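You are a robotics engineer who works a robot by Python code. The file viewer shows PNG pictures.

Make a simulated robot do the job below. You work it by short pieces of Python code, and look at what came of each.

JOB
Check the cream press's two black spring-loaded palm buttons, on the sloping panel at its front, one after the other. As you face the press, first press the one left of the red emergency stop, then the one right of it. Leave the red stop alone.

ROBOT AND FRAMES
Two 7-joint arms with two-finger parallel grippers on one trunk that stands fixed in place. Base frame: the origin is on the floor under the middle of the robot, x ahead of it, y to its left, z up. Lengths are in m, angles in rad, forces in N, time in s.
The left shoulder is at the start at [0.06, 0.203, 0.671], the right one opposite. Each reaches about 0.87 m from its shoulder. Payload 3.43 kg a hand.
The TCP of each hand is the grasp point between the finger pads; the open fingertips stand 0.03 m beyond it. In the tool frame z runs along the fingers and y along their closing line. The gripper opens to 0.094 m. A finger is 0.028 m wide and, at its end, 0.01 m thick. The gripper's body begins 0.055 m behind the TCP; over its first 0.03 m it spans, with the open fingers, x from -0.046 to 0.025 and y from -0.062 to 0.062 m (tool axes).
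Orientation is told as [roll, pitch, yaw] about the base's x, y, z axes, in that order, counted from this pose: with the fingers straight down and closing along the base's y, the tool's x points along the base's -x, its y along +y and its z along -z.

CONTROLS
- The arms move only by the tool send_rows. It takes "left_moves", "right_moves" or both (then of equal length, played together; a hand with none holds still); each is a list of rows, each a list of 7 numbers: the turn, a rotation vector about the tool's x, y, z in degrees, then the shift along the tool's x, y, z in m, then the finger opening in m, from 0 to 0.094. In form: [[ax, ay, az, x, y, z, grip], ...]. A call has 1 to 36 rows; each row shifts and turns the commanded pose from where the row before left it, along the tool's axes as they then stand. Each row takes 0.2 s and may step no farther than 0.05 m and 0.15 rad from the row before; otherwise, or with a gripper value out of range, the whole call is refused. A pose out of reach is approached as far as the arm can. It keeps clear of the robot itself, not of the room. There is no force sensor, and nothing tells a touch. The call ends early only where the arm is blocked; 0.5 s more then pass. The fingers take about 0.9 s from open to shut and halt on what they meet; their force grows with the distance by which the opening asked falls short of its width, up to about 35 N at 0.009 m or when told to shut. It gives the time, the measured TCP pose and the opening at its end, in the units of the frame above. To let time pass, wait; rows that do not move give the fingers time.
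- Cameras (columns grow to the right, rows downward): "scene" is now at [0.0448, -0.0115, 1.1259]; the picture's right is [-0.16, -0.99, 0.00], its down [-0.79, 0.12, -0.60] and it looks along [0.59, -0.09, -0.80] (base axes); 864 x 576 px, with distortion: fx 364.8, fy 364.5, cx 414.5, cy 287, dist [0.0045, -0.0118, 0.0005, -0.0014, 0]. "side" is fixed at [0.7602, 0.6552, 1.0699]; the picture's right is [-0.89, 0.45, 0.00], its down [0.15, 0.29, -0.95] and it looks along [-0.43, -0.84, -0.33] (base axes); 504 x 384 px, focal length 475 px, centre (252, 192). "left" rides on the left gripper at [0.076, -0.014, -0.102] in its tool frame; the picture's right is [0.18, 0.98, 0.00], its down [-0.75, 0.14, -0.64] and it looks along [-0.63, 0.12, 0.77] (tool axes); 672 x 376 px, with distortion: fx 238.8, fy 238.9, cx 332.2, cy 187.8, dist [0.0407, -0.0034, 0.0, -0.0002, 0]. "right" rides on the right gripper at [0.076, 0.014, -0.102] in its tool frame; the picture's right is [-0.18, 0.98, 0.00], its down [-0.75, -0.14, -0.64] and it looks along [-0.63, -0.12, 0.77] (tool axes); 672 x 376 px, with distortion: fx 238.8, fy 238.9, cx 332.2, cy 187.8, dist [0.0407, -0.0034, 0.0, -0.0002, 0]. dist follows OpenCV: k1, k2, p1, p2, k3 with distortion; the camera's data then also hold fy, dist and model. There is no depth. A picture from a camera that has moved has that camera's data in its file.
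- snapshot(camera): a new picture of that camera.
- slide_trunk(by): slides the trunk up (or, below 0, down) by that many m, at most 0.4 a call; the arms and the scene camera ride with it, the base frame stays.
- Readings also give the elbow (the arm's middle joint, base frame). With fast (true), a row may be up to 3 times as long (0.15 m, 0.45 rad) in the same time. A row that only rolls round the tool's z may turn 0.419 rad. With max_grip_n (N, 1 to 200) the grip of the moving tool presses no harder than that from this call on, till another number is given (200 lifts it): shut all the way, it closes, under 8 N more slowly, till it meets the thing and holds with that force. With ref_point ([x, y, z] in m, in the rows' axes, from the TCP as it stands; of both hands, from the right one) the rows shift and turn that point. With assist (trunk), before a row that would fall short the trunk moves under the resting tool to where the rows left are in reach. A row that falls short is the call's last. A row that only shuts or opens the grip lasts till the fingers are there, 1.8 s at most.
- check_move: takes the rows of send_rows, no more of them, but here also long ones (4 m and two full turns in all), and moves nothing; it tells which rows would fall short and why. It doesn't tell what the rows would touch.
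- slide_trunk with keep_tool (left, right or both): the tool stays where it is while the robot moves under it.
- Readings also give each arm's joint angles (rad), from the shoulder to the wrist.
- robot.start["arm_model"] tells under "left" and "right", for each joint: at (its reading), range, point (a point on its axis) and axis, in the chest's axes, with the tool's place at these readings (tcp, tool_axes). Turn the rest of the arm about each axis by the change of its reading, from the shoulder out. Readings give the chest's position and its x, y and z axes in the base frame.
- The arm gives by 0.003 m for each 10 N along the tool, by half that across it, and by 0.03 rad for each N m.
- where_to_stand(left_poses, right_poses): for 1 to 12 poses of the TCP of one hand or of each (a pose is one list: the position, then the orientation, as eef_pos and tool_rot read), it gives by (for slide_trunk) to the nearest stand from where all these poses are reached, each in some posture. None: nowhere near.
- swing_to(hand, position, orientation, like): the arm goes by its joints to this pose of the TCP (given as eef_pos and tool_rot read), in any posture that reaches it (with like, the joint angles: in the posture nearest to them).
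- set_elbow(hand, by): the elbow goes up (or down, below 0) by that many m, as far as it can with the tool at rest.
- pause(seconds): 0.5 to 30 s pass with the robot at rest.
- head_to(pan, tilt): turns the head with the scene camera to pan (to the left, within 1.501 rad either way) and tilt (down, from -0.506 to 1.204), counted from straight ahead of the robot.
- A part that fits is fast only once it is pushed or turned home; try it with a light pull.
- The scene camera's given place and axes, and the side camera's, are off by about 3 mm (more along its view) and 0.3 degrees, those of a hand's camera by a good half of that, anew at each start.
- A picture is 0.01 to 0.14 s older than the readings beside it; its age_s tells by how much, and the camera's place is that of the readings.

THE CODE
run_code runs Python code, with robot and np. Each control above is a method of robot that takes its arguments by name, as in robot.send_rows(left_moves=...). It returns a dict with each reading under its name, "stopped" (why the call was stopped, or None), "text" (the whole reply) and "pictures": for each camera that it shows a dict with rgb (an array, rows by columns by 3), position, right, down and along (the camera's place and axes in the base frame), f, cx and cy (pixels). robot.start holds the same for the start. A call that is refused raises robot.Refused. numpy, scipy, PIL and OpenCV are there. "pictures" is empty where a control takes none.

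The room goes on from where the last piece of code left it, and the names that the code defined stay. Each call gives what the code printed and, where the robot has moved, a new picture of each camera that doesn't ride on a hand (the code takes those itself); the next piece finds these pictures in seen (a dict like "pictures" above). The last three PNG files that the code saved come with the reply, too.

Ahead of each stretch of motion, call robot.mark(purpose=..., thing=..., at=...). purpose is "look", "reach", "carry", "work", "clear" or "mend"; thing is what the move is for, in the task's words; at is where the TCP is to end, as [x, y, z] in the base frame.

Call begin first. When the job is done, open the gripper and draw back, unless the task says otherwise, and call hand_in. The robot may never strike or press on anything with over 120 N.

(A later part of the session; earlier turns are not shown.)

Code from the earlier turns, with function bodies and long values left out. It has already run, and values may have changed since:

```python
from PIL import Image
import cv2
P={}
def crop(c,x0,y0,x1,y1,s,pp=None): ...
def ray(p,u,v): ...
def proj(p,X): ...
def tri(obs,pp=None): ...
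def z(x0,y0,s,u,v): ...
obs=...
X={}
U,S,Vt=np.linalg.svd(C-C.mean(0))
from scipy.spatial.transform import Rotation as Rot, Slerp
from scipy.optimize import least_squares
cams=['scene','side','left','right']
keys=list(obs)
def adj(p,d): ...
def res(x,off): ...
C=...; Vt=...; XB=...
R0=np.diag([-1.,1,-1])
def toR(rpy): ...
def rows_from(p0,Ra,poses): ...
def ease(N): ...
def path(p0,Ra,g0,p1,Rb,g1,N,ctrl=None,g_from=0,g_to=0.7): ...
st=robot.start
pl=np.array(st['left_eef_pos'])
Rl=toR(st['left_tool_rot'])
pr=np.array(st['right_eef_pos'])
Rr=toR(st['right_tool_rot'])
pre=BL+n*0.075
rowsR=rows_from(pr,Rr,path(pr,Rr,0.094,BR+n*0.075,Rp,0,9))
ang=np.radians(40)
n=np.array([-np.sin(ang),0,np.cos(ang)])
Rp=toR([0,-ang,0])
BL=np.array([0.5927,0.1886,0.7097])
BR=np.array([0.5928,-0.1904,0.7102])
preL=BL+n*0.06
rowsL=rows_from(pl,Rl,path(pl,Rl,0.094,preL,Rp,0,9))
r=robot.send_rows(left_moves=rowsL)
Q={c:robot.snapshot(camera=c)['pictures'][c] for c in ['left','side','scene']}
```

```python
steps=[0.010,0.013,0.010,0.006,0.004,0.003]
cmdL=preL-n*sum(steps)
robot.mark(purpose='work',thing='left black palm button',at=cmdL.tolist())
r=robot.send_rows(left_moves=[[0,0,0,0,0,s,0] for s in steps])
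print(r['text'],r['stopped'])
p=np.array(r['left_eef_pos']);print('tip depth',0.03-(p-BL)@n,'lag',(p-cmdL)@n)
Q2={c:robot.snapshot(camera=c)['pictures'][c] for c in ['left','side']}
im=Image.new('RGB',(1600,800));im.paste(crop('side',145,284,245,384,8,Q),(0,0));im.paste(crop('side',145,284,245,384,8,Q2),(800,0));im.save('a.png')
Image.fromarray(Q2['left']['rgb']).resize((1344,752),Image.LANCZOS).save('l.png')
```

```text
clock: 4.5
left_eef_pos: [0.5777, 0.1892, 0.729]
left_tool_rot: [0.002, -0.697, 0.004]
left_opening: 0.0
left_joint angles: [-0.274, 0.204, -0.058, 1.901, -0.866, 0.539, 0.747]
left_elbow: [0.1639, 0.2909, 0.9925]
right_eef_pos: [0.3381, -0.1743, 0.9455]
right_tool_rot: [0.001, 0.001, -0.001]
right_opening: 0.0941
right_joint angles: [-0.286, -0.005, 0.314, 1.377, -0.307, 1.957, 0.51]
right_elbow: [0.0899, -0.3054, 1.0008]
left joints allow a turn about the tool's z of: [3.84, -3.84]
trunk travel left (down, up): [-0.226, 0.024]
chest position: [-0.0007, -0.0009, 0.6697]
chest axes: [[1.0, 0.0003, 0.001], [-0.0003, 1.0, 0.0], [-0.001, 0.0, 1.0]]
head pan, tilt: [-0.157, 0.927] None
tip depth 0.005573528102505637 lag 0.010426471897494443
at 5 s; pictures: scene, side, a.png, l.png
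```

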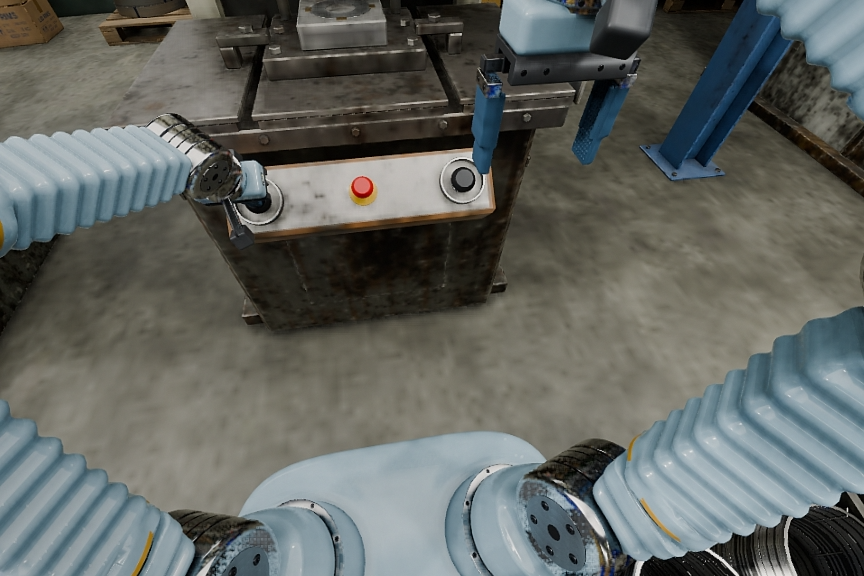

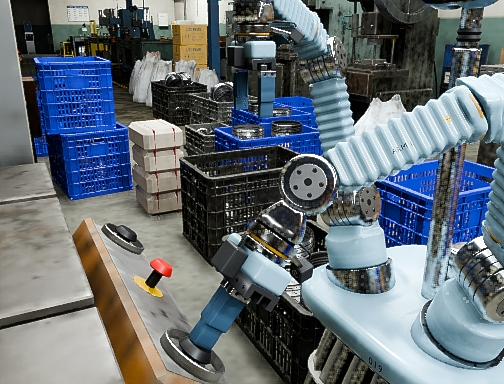

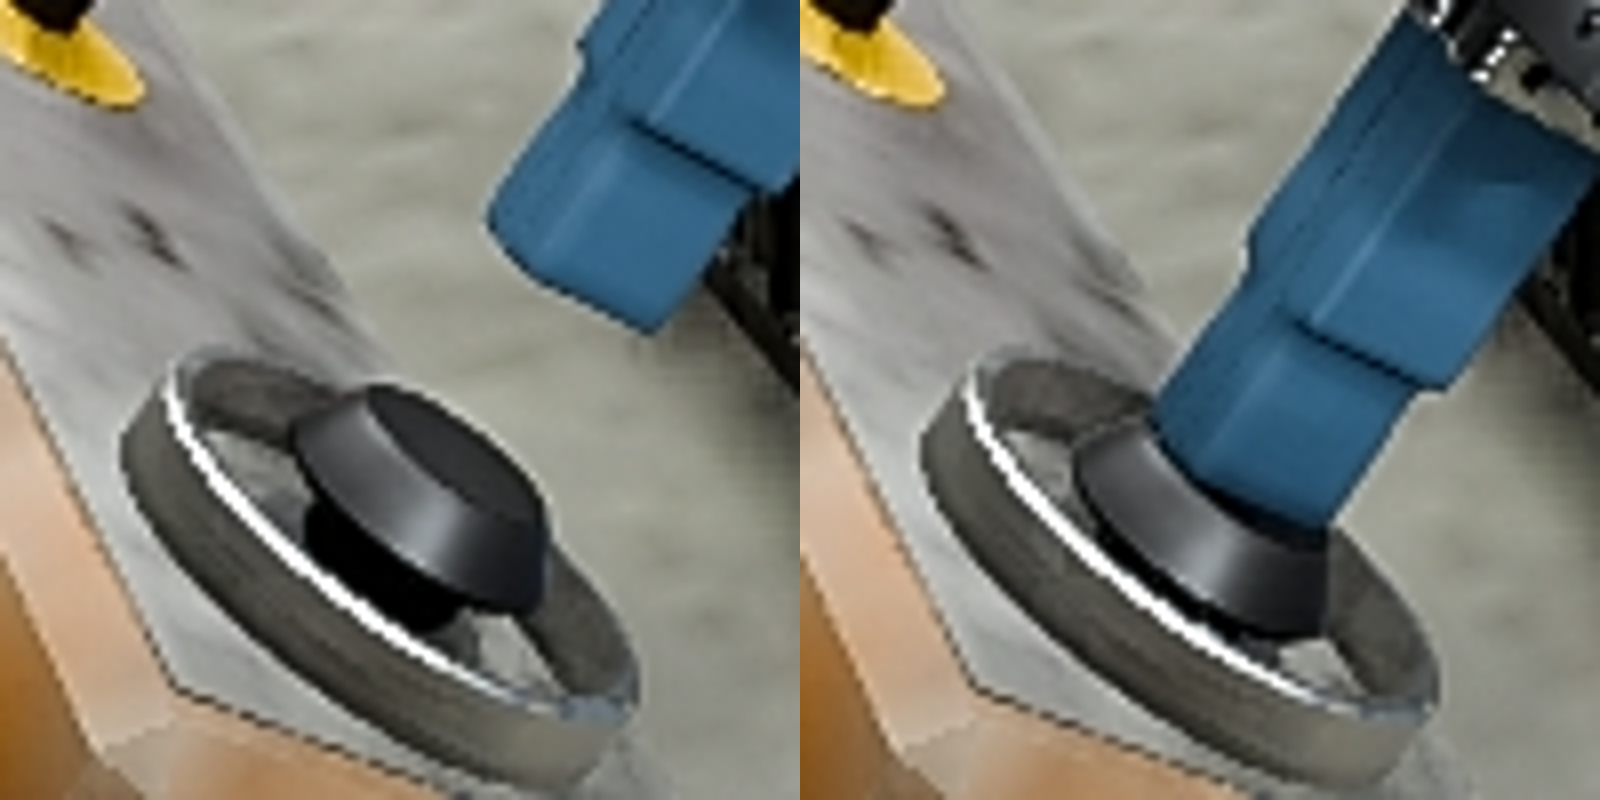

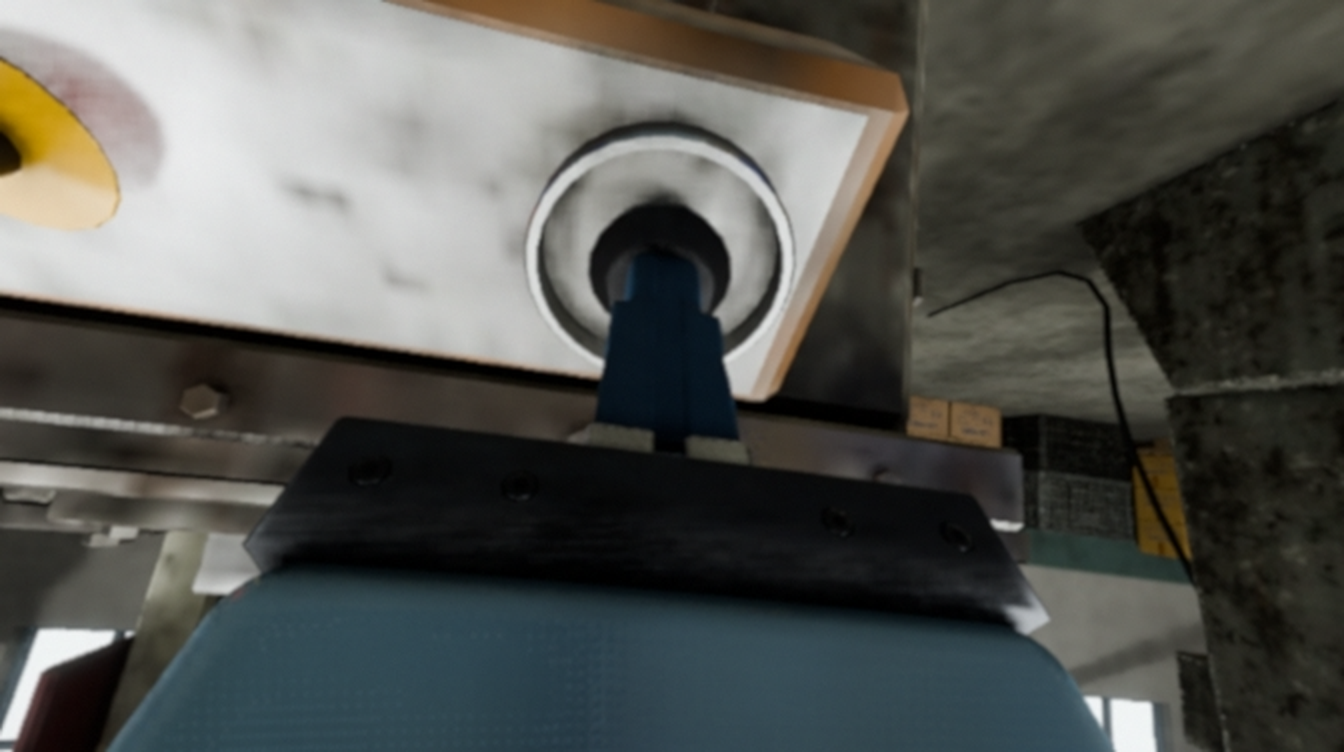

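```python
cmdL=cmdL-n*0.003
robot.mark(purpose='work',thing='left black palm button',at=cmdL.tolist())
r=robot.send_rows(left_moves=[[0,0,0,0,0,0.003,0]])
print(r['text'],r['stopped'])
p=np.array(r['left_eef_pos']);print('tip depth',0.03-(p-BL)@n,'lag',(p-cmdL)@n)
Q3={c:robot.snapshot(camera=c)['pictures'][c] for c in ['left','side']}
im=Image.new('RGB',(1600,800));im.paste(crop('side',145,284,245,384,8,Q2),(0,0));im.paste(crop('side',145,284,245,384,8,Q3),(800,0));im.save('a.png')
```

```text
clock: 5.0
left_eef_pos: [0.5777, 0.1892, 0.729]
left_tool_rot: [0.002, -0.698, 0.002]
left_opening: 0.0
left_joint angles: [-0.274, 0.206, -0.059, 1.899, -0.867, 0.539, 0.747]
left_elbow: [0.1618, 0.2907, 0.99]
right_eef_pos: [0.3361, -0.1742, 0.9458]
right_tool_rot: [0.001, 0.001, -0.001]
right_opening: 0.0941
right_joint angles: [-0.286, -0.005, 0.314, 1.377, -0.307, 1.957, 0.51]
right_elbow: [0.0894, -0.3041, 1.0006]
left joints allow a turn about the tool's z of: [3.84, -3.84]
trunk travel left (down, up): [-0.226, 0.024]
chest position: [-0.0011, -0.0009, 0.6696]
chest axes: [[1.0, 0.0001, 0.0016], [-0.0001, 1.0, 0.0001], [-0.0016, -0.0001, 1.0]]
head pan, tilt: [-0.157, 0.927] None
tip depth 0.005573528102505637 lag 0.013426471897494425
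at 5 s; pictures: scene, side, a.png
```

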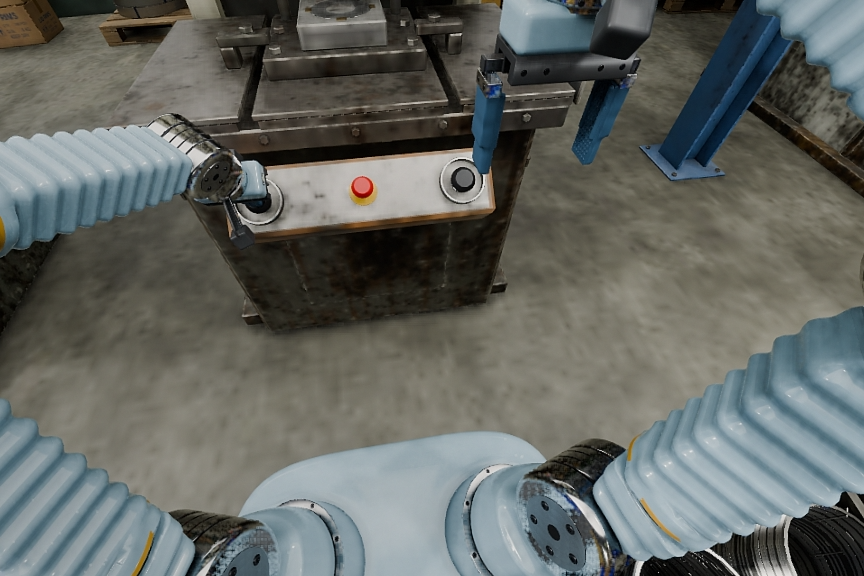

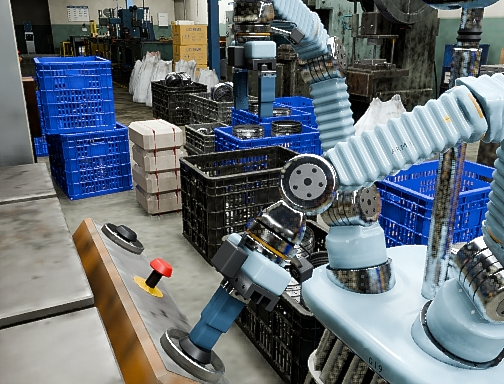

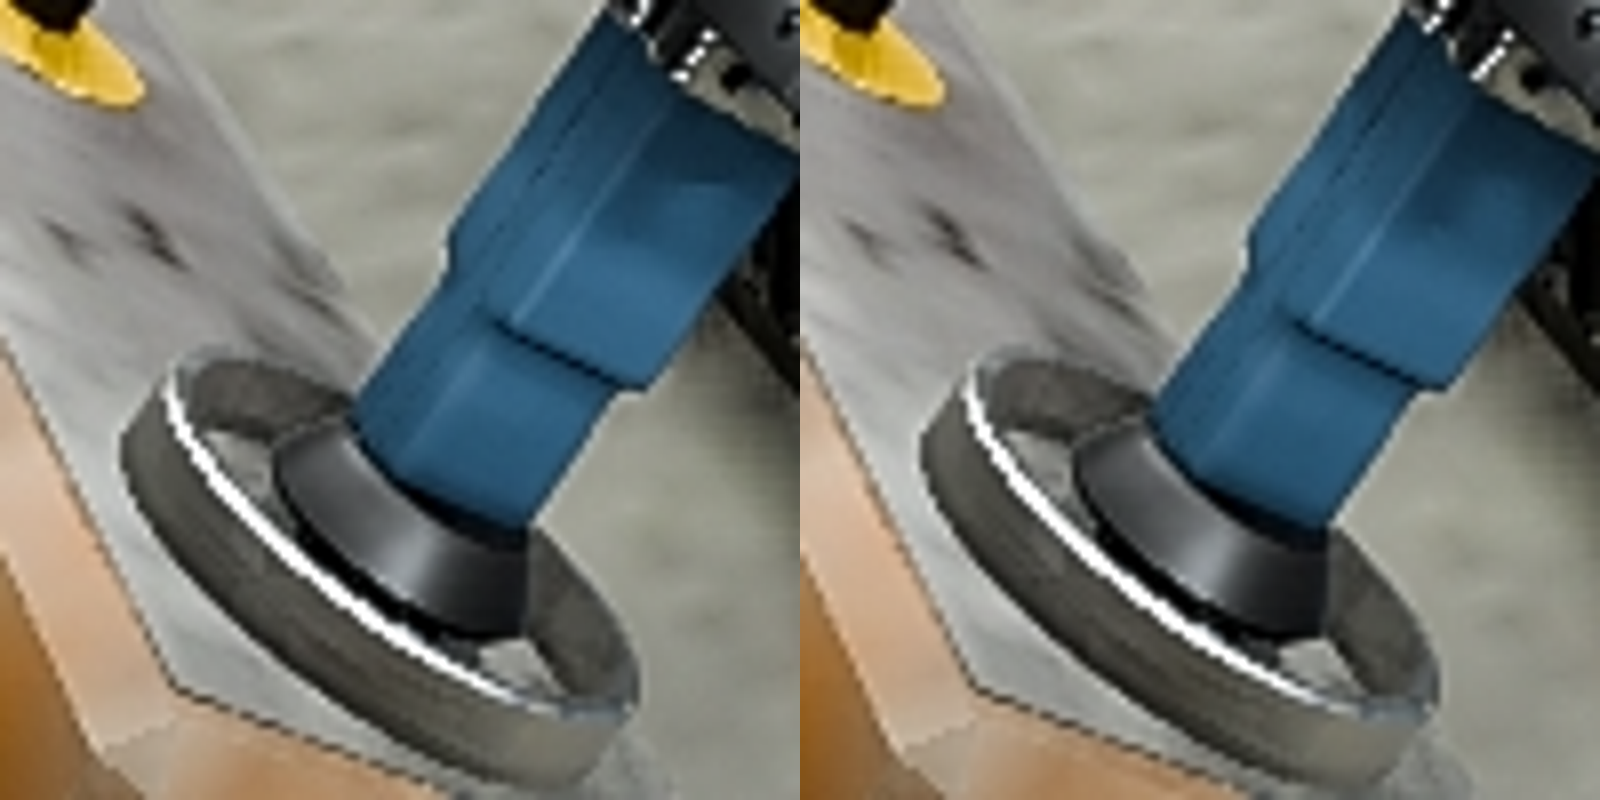

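```python
back=[0.012,0.026,0.036,0.036,0.026,0.014]; gr=[0,0,0.025,0.05,0.075,0.094]
endL=cmdL+n*sum(back)
rb=[[0,0,0,0,0,-s,g] for s,g in zip(back,gr)]
print(robot.check_move(left_moves=rb)['text'])
robot.mark(purpose='clear',thing='left black palm button',at=endL.tolist())
r=robot.send_rows(left_moves=rb)
print(r['text'],r['stopped'],endL)
Q4={c:robot.snapshot(camera=c)['pictures'][c] for c in ['side']}
im=Image.new('RGB',(1600,800));im.paste(crop('side',145,284,245,384,8,P),(0,0));im.paste(crop('side',145,284,245,384,8,Q4),(800,0));im.save('a.png')
assert r['stopped'] is None and (np.array(r['left_eef_pos'])-BL)@n>0.1
preR=BR+n*0.06
rowsR=rows_from(pr,Rr,path(pr,Rr,0.094,preR,Rp,0,9))
chk=robot.check_move(right_moves=rowsR+[[0,0,0,0,0,0.05,0]])['text'];print(chk)
assert 'every row is in reach' in chk
robot.mark(purpose='reach',thing='right black palm button',at=preR.tolist())
r=robot.send_rows(right_moves=rowsR)
print(r['text'],preR)
Q5={c:robot.snapshot(camera=c)['pictures'][c] for c in ['right','side']}
Image.fromarray(Q5['right']['rgb']).resize((1344,752),Image.LANCZOS).save('r.png')
crop('side',85,170,185,270,10,Q5).save('b.png')
print(proj(Q5['right'],BR))
```

```text
every row is in reach
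clock: 6.5
left_eef_pos: [0.4894, 0.1884, 0.8359]
left_tool_rot: [0.002, -0.696, -0.006]
left_opening: 0.094
left_joint angles: [-0.356, -0.089, 0.04, 1.916, -0.705, 0.85, 0.616]
left_elbow: [0.0652, 0.3177, 0.9975]
right_eef_pos: [0.3401, -0.1751, 0.9461]
right_tool_rot: [0.001, 0.005, -0.001]
right_opening: 0.0941
right_joint angles: [-0.286, -0.005, 0.314, 1.375, -0.307, 1.958, 0.511]
right_elbow: [0.0894, -0.3041, 1.0006]
left joints allow a turn about the tool's z of: [3.665, -2.269]
trunk travel left (down, up): [-0.226, 0.024]
chest position: [0.0005, 0.0004, 0.67]
chest axes: [[1.0, 0.0, -0.0014], [0.0, 1.0, -0.0001], [0.0014, 0.0001, 1.0]]
head pan, tilt: [-0.157, 0.927] None [0.48921119 0.1886     0.83303316]
every row is in reach
clock: 9.3
left_eef_pos: [0.4897, 0.1885, 0.8357]
left_tool_rot: [0.002, -0.696, -0.006]
left_opening: 0.094
left_joint angles: [-0.356, -0.087, 0.04, 1.916, -0.705, 0.85, 0.616]
left_elbow: [0.0652, 0.3177, 0.9975]
right_eef_pos: [0.5556, -0.191, 0.7572]
right_tool_rot: [-0.002, -0.701, 0.007]
right_opening: 0.0001
right_joint angles: [-0.134, 0.112, 0.131, 1.929, -0.841, 0.616, 0.71]
right_elbow: [0.1318, -0.3076, 0.9917]
right joints allow a turn about the tool's z of: [2.269, -3.665]
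trunk travel left (down, up): [-0.226, 0.024]
chest position: [0.0007, 0.0004, 0.6701]
chest axes: [[1.0, 0.0, -0.0017], [0.0, 1.0, 0.0], [0.0017, 0.0, 1.0]]
head pan, tilt: [-0.157, 0.927] [ 0.55423274 -0.1904      0.75616267]
[331.44796351 123.64758354]
at 9 s; pictures: scene, side, a.png, r.png, b.png
```

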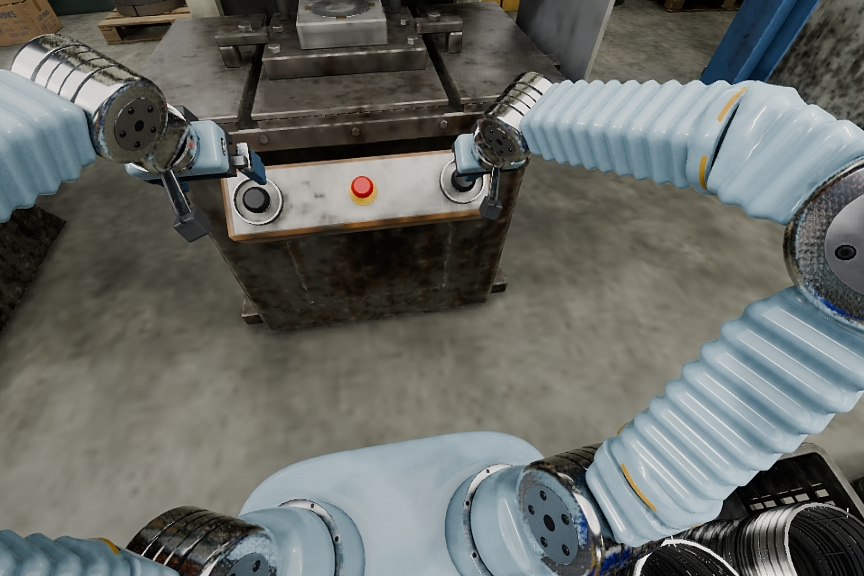

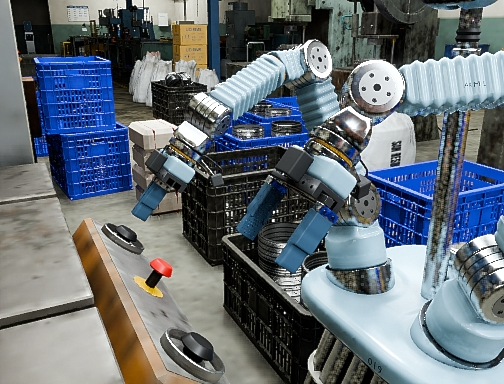

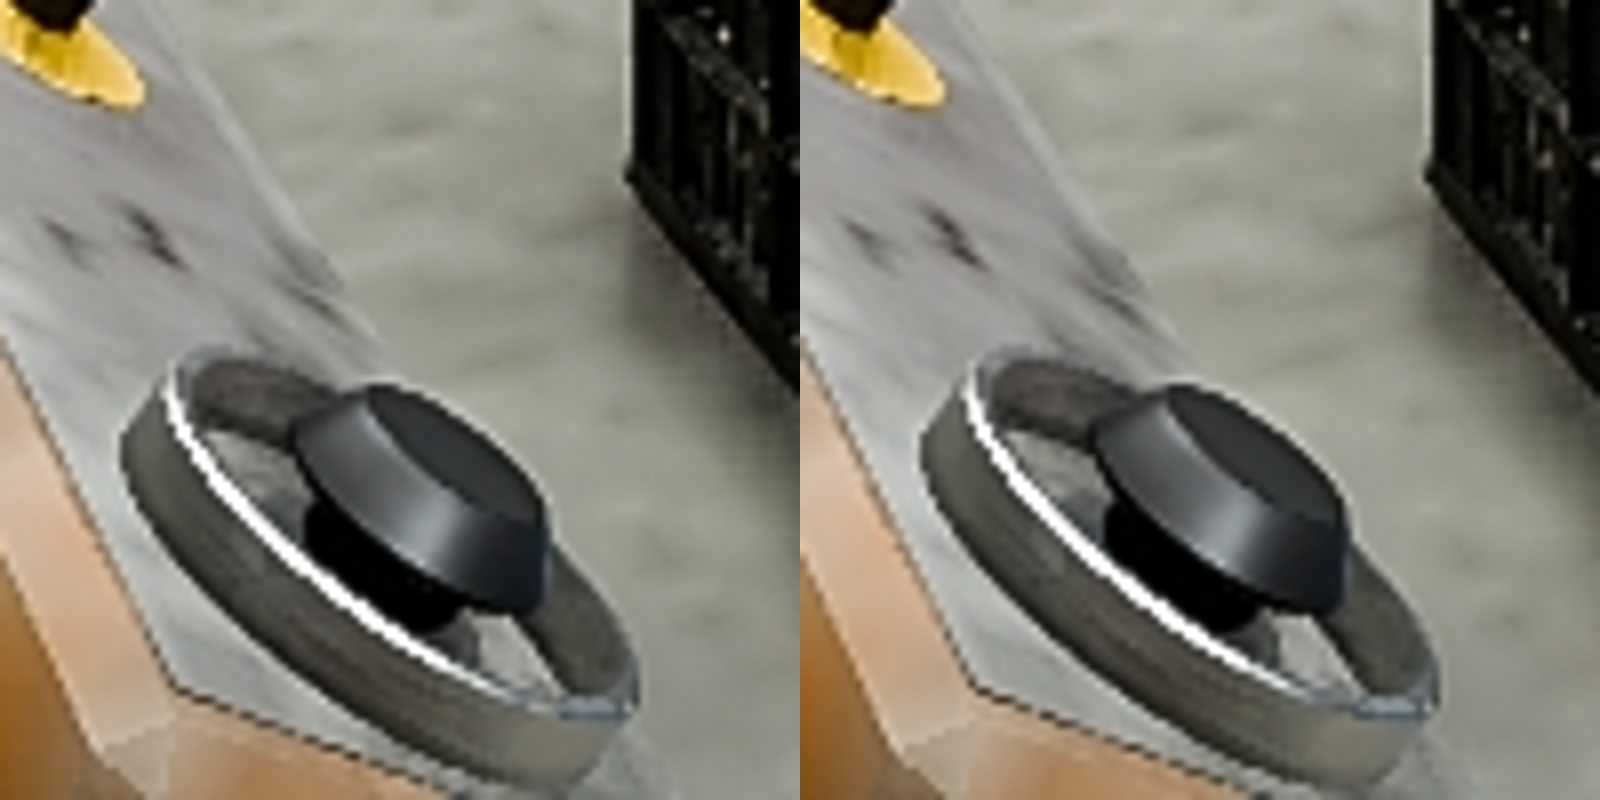

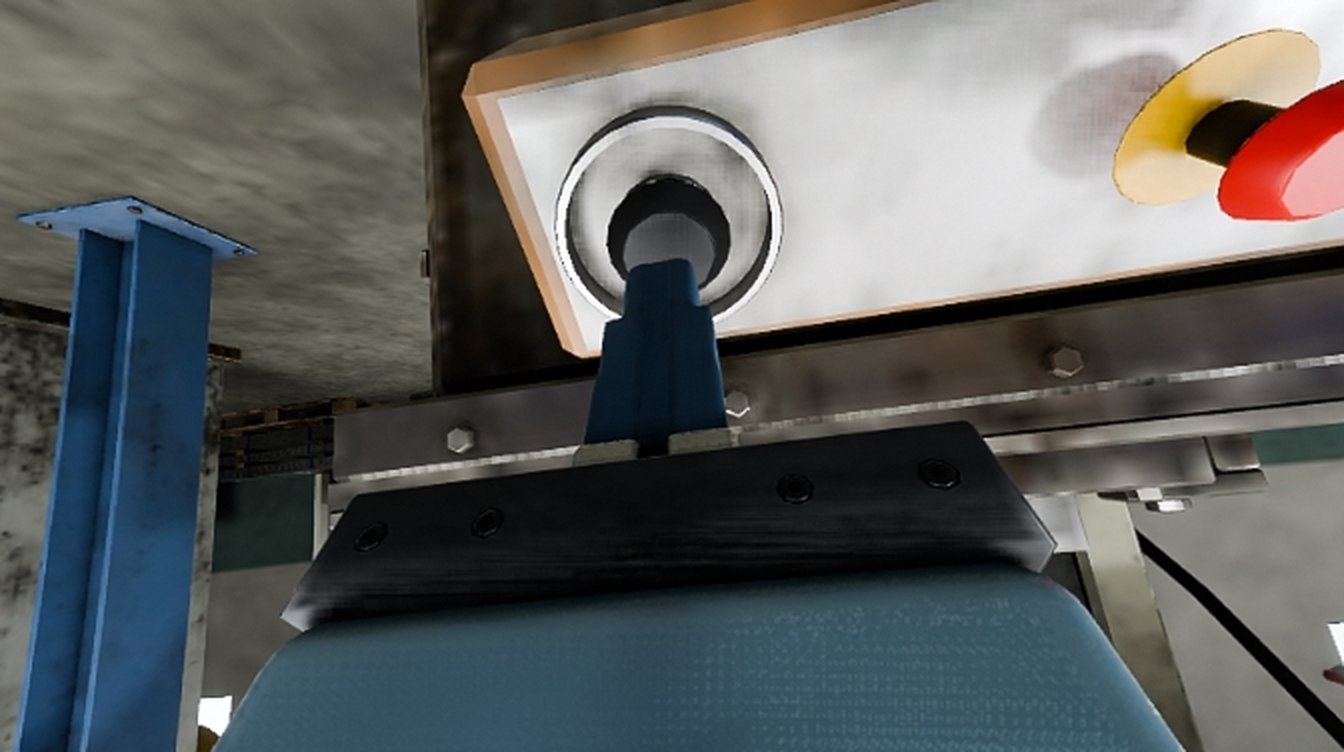

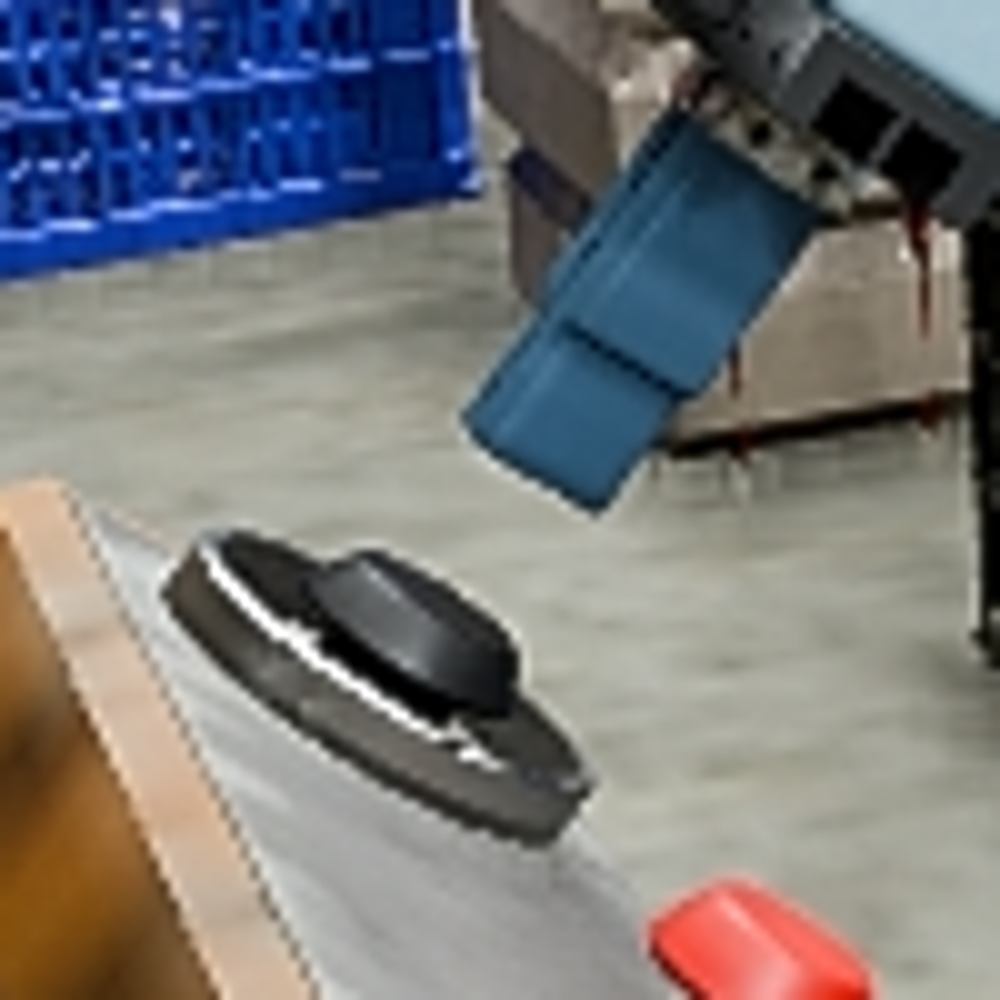

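```python
steps=[0.010,0.013,0.010,0.006,0.004,0.003]; dy=[0.001,0.001,0,0,0,0]
cmdR=preR-n*sum(steps)+np.array([0,0.002,0])
robot.mark(purpose='work',thing='right black palm button',at=cmdR.tolist())
r=robot.send_rows(right_moves=[[0,0,0,0,y,s,0] for s,y in zip(steps,dy)])
print(r['text'],r['stopped'])
p=np.array(r['right_eef_pos']);print('tip depth',0.03-(p-BR)@n,'lag',(p-cmdR)@n)
Q6={c:robot.snapshot(camera=c)['pictures'][c] for c in ['right','side']}
im=Image.new('RGB',(1680,840));im.paste(crop('side',90,195,160,265,12,Q5),(0,0));im.paste(crop('side',90,195,160,265,12,Q6),(840,0));im.save('a.png')
Image.fromarray(Q6['right']['rgb']).resize((1344,752),Image.LANCZOS).save('r.png')
```

```text
clock: 10.7
left_eef_pos: [0.488, 0.1886, 0.8368]
left_tool_rot: [0.001, -0.699, -0.004]
left_opening: 0.094
left_joint angles: [-0.354, -0.086, 0.038, 1.916, -0.705, 0.848, 0.616]
left_elbow: [0.0689, 0.3209, 0.9978]
right_eef_pos: [0.5779, -0.1884, 0.729]
right_tool_rot: [-0.006, -0.701, 0.006]
right_opening: 0.0001
right_joint angles: [-0.133, 0.204, 0.103, 1.902, -0.915, 0.557, 0.771]
right_elbow: [0.1657, -0.2977, 0.9819]
right joints allow a turn about the tool's z of: [2.269, -3.84]
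trunk travel left (down, up): [-0.226, 0.024]
chest position: [-0.0011, 0.0017, 0.6711]
chest axes: [[1.0, -0.0002, 0.0011], [0.0002, 1.0, -0.0002], [-0.0011, 0.0002, 1.0]]
head pan, tilt: [-0.157, 0.927] None
tip depth 0.006020829085033819 lag 0.009979170914966265
at 11 s; pictures: scene, side, a.png, r.png
```

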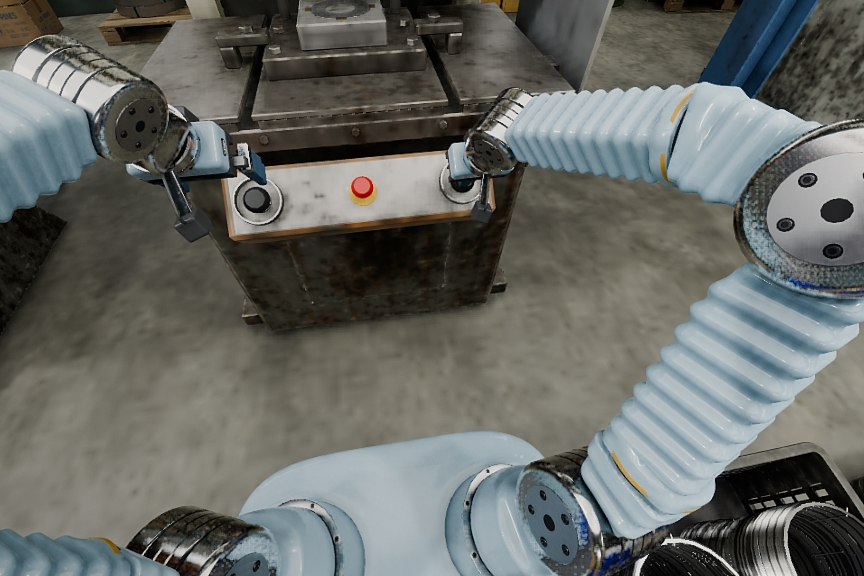

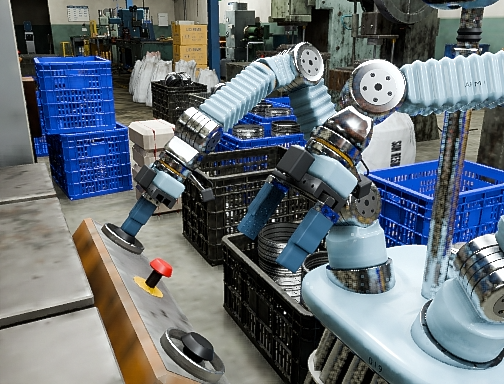

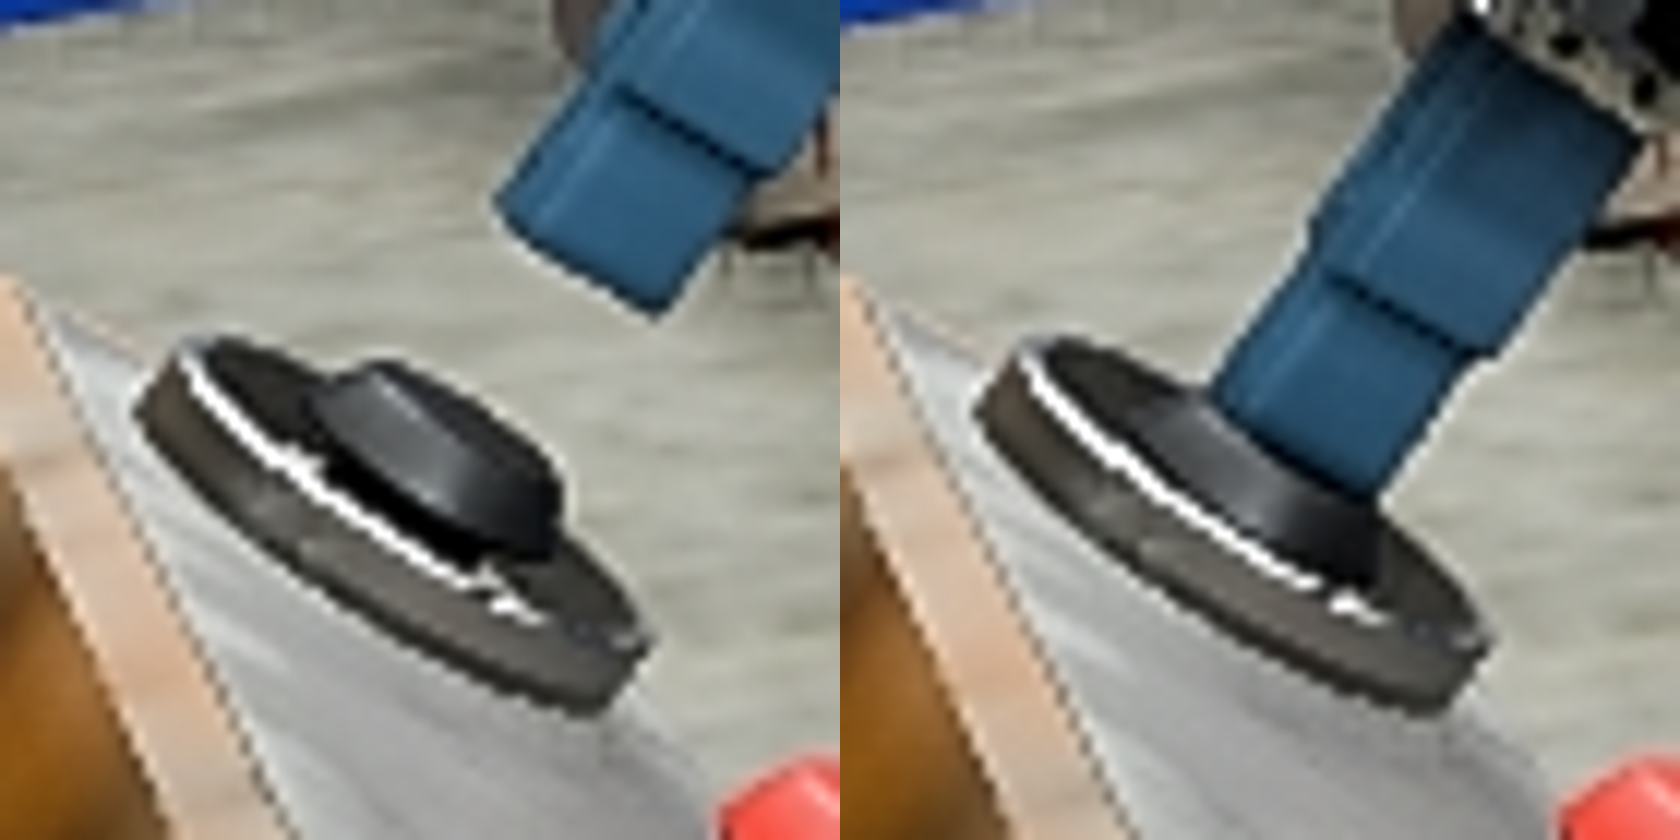

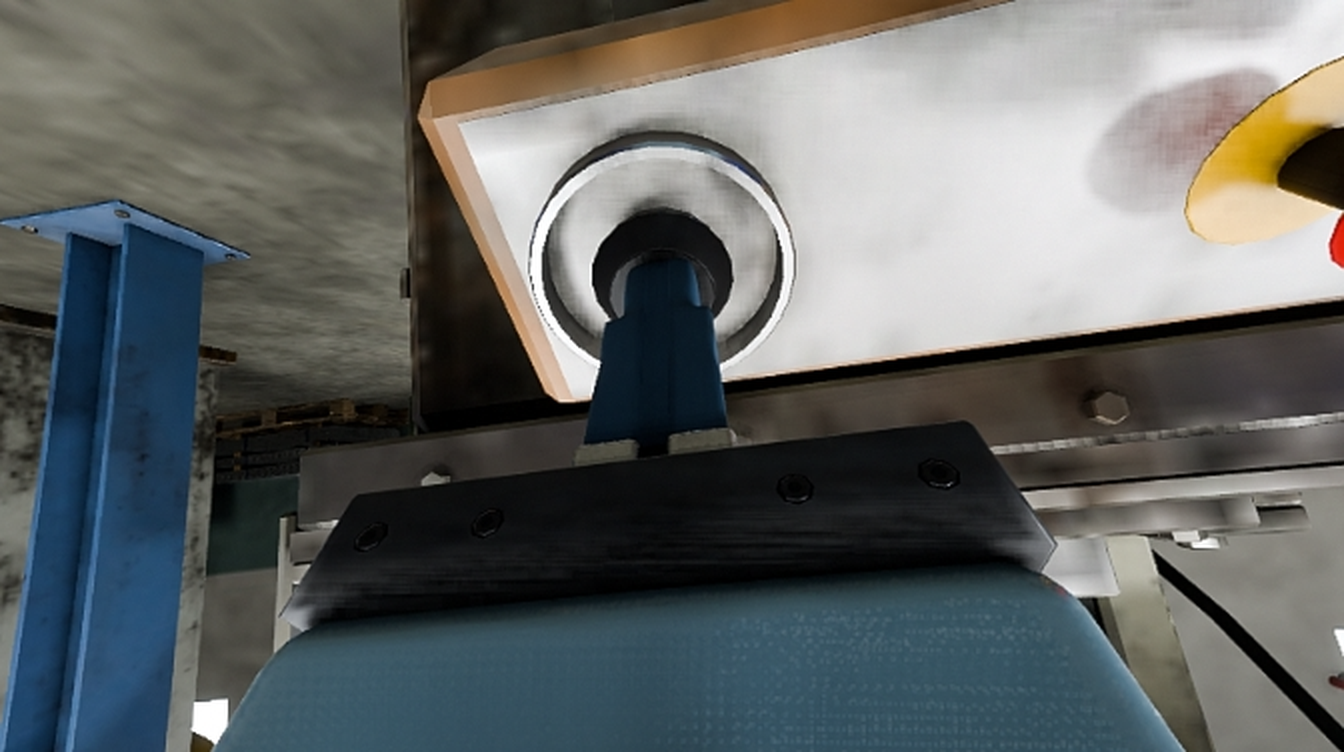

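```python
endR=cmdR+n*sum(back)
print(robot.check_move(right_moves=rb)['text'])
robot.mark(purpose='clear',thing='right black palm button',at=endR.tolist())
r=robot.send_rows(right_moves=rb)
print(r['text'],r['stopped'])
Q7={c:robot.snapshot(camera=c)['pictures'][c] for c in ['side']}
im=Image.new('RGB',(1600,900));im.paste(crop('side',80,204,240,384,5,P),(0,0));im.paste(crop('side',80,204,240,384,5,Q7),(800,0));im.save('a.png')
```

```text
every row is in reach
clock: 12.3
left_eef_pos: [0.489, 0.1874, 0.8356]
left_tool_rot: [0.002, -0.698, -0.005]
left_opening: 0.094
left_joint angles: [-0.356, -0.087, 0.04, 1.916, -0.705, 0.85, 0.614]
left_elbow: [0.0649, 0.3202, 0.9993]
right_eef_pos: [0.4885, -0.1889, 0.8365]
right_tool_rot: [-0.002, -0.705, 0.002]
right_opening: 0.0937
right_joint angles: [-0.197, -0.096, 0.188, 1.925, -0.691, 0.836, 0.607]
right_elbow: [0.0607, -0.3129, 0.9984]
right joints allow a turn about the tool's z of: [2.443, -3.665]
trunk travel left (down, up): [-0.226, 0.024]
chest position: [0.001, 0.0008, 0.6698]
chest axes: [[1.0, 0.0, -0.0014], [0.0, 1.0, 0.0], [0.0014, 0.0, 1.0]]
head pan, tilt: [-0.157, 0.927] None
at 12 s; pictures: scene, side, a.png
```

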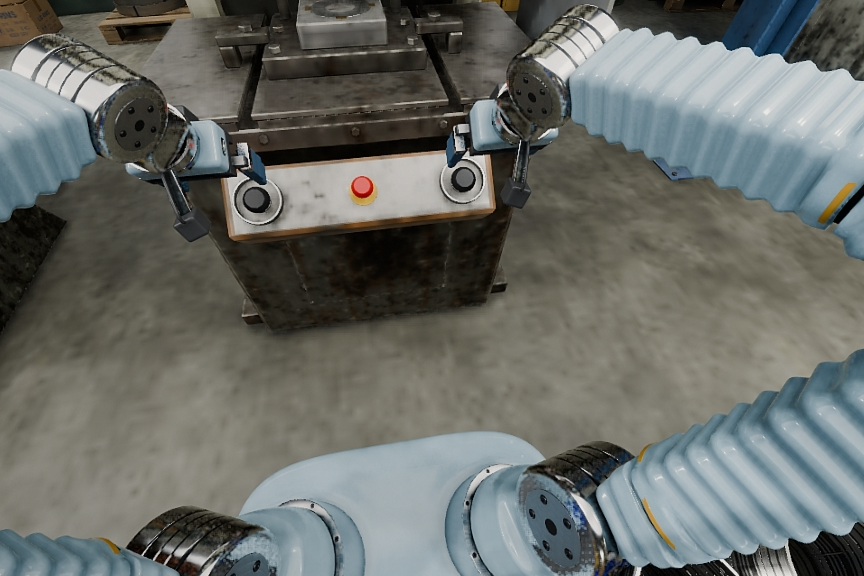

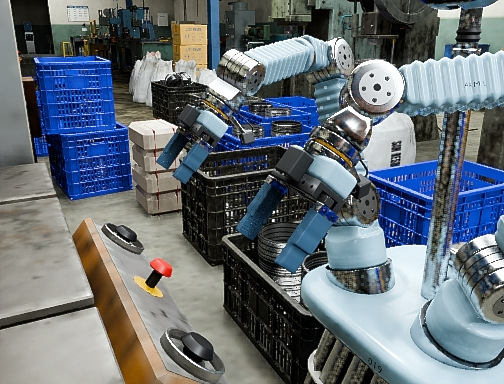

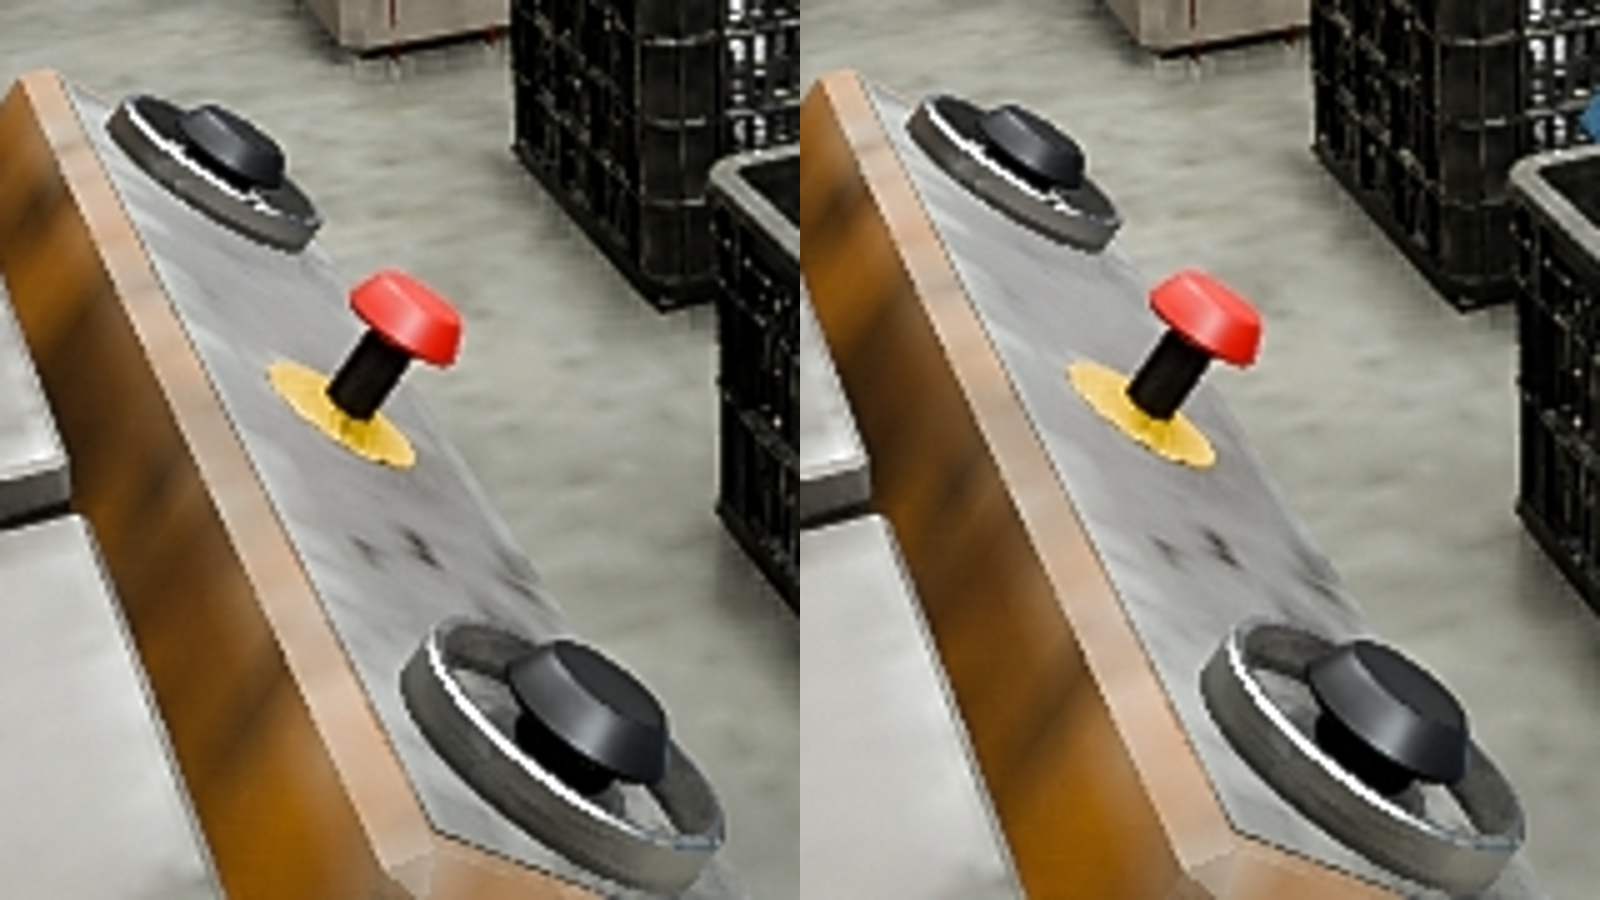

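Request:
hand_in()

```text
Handed in.
```

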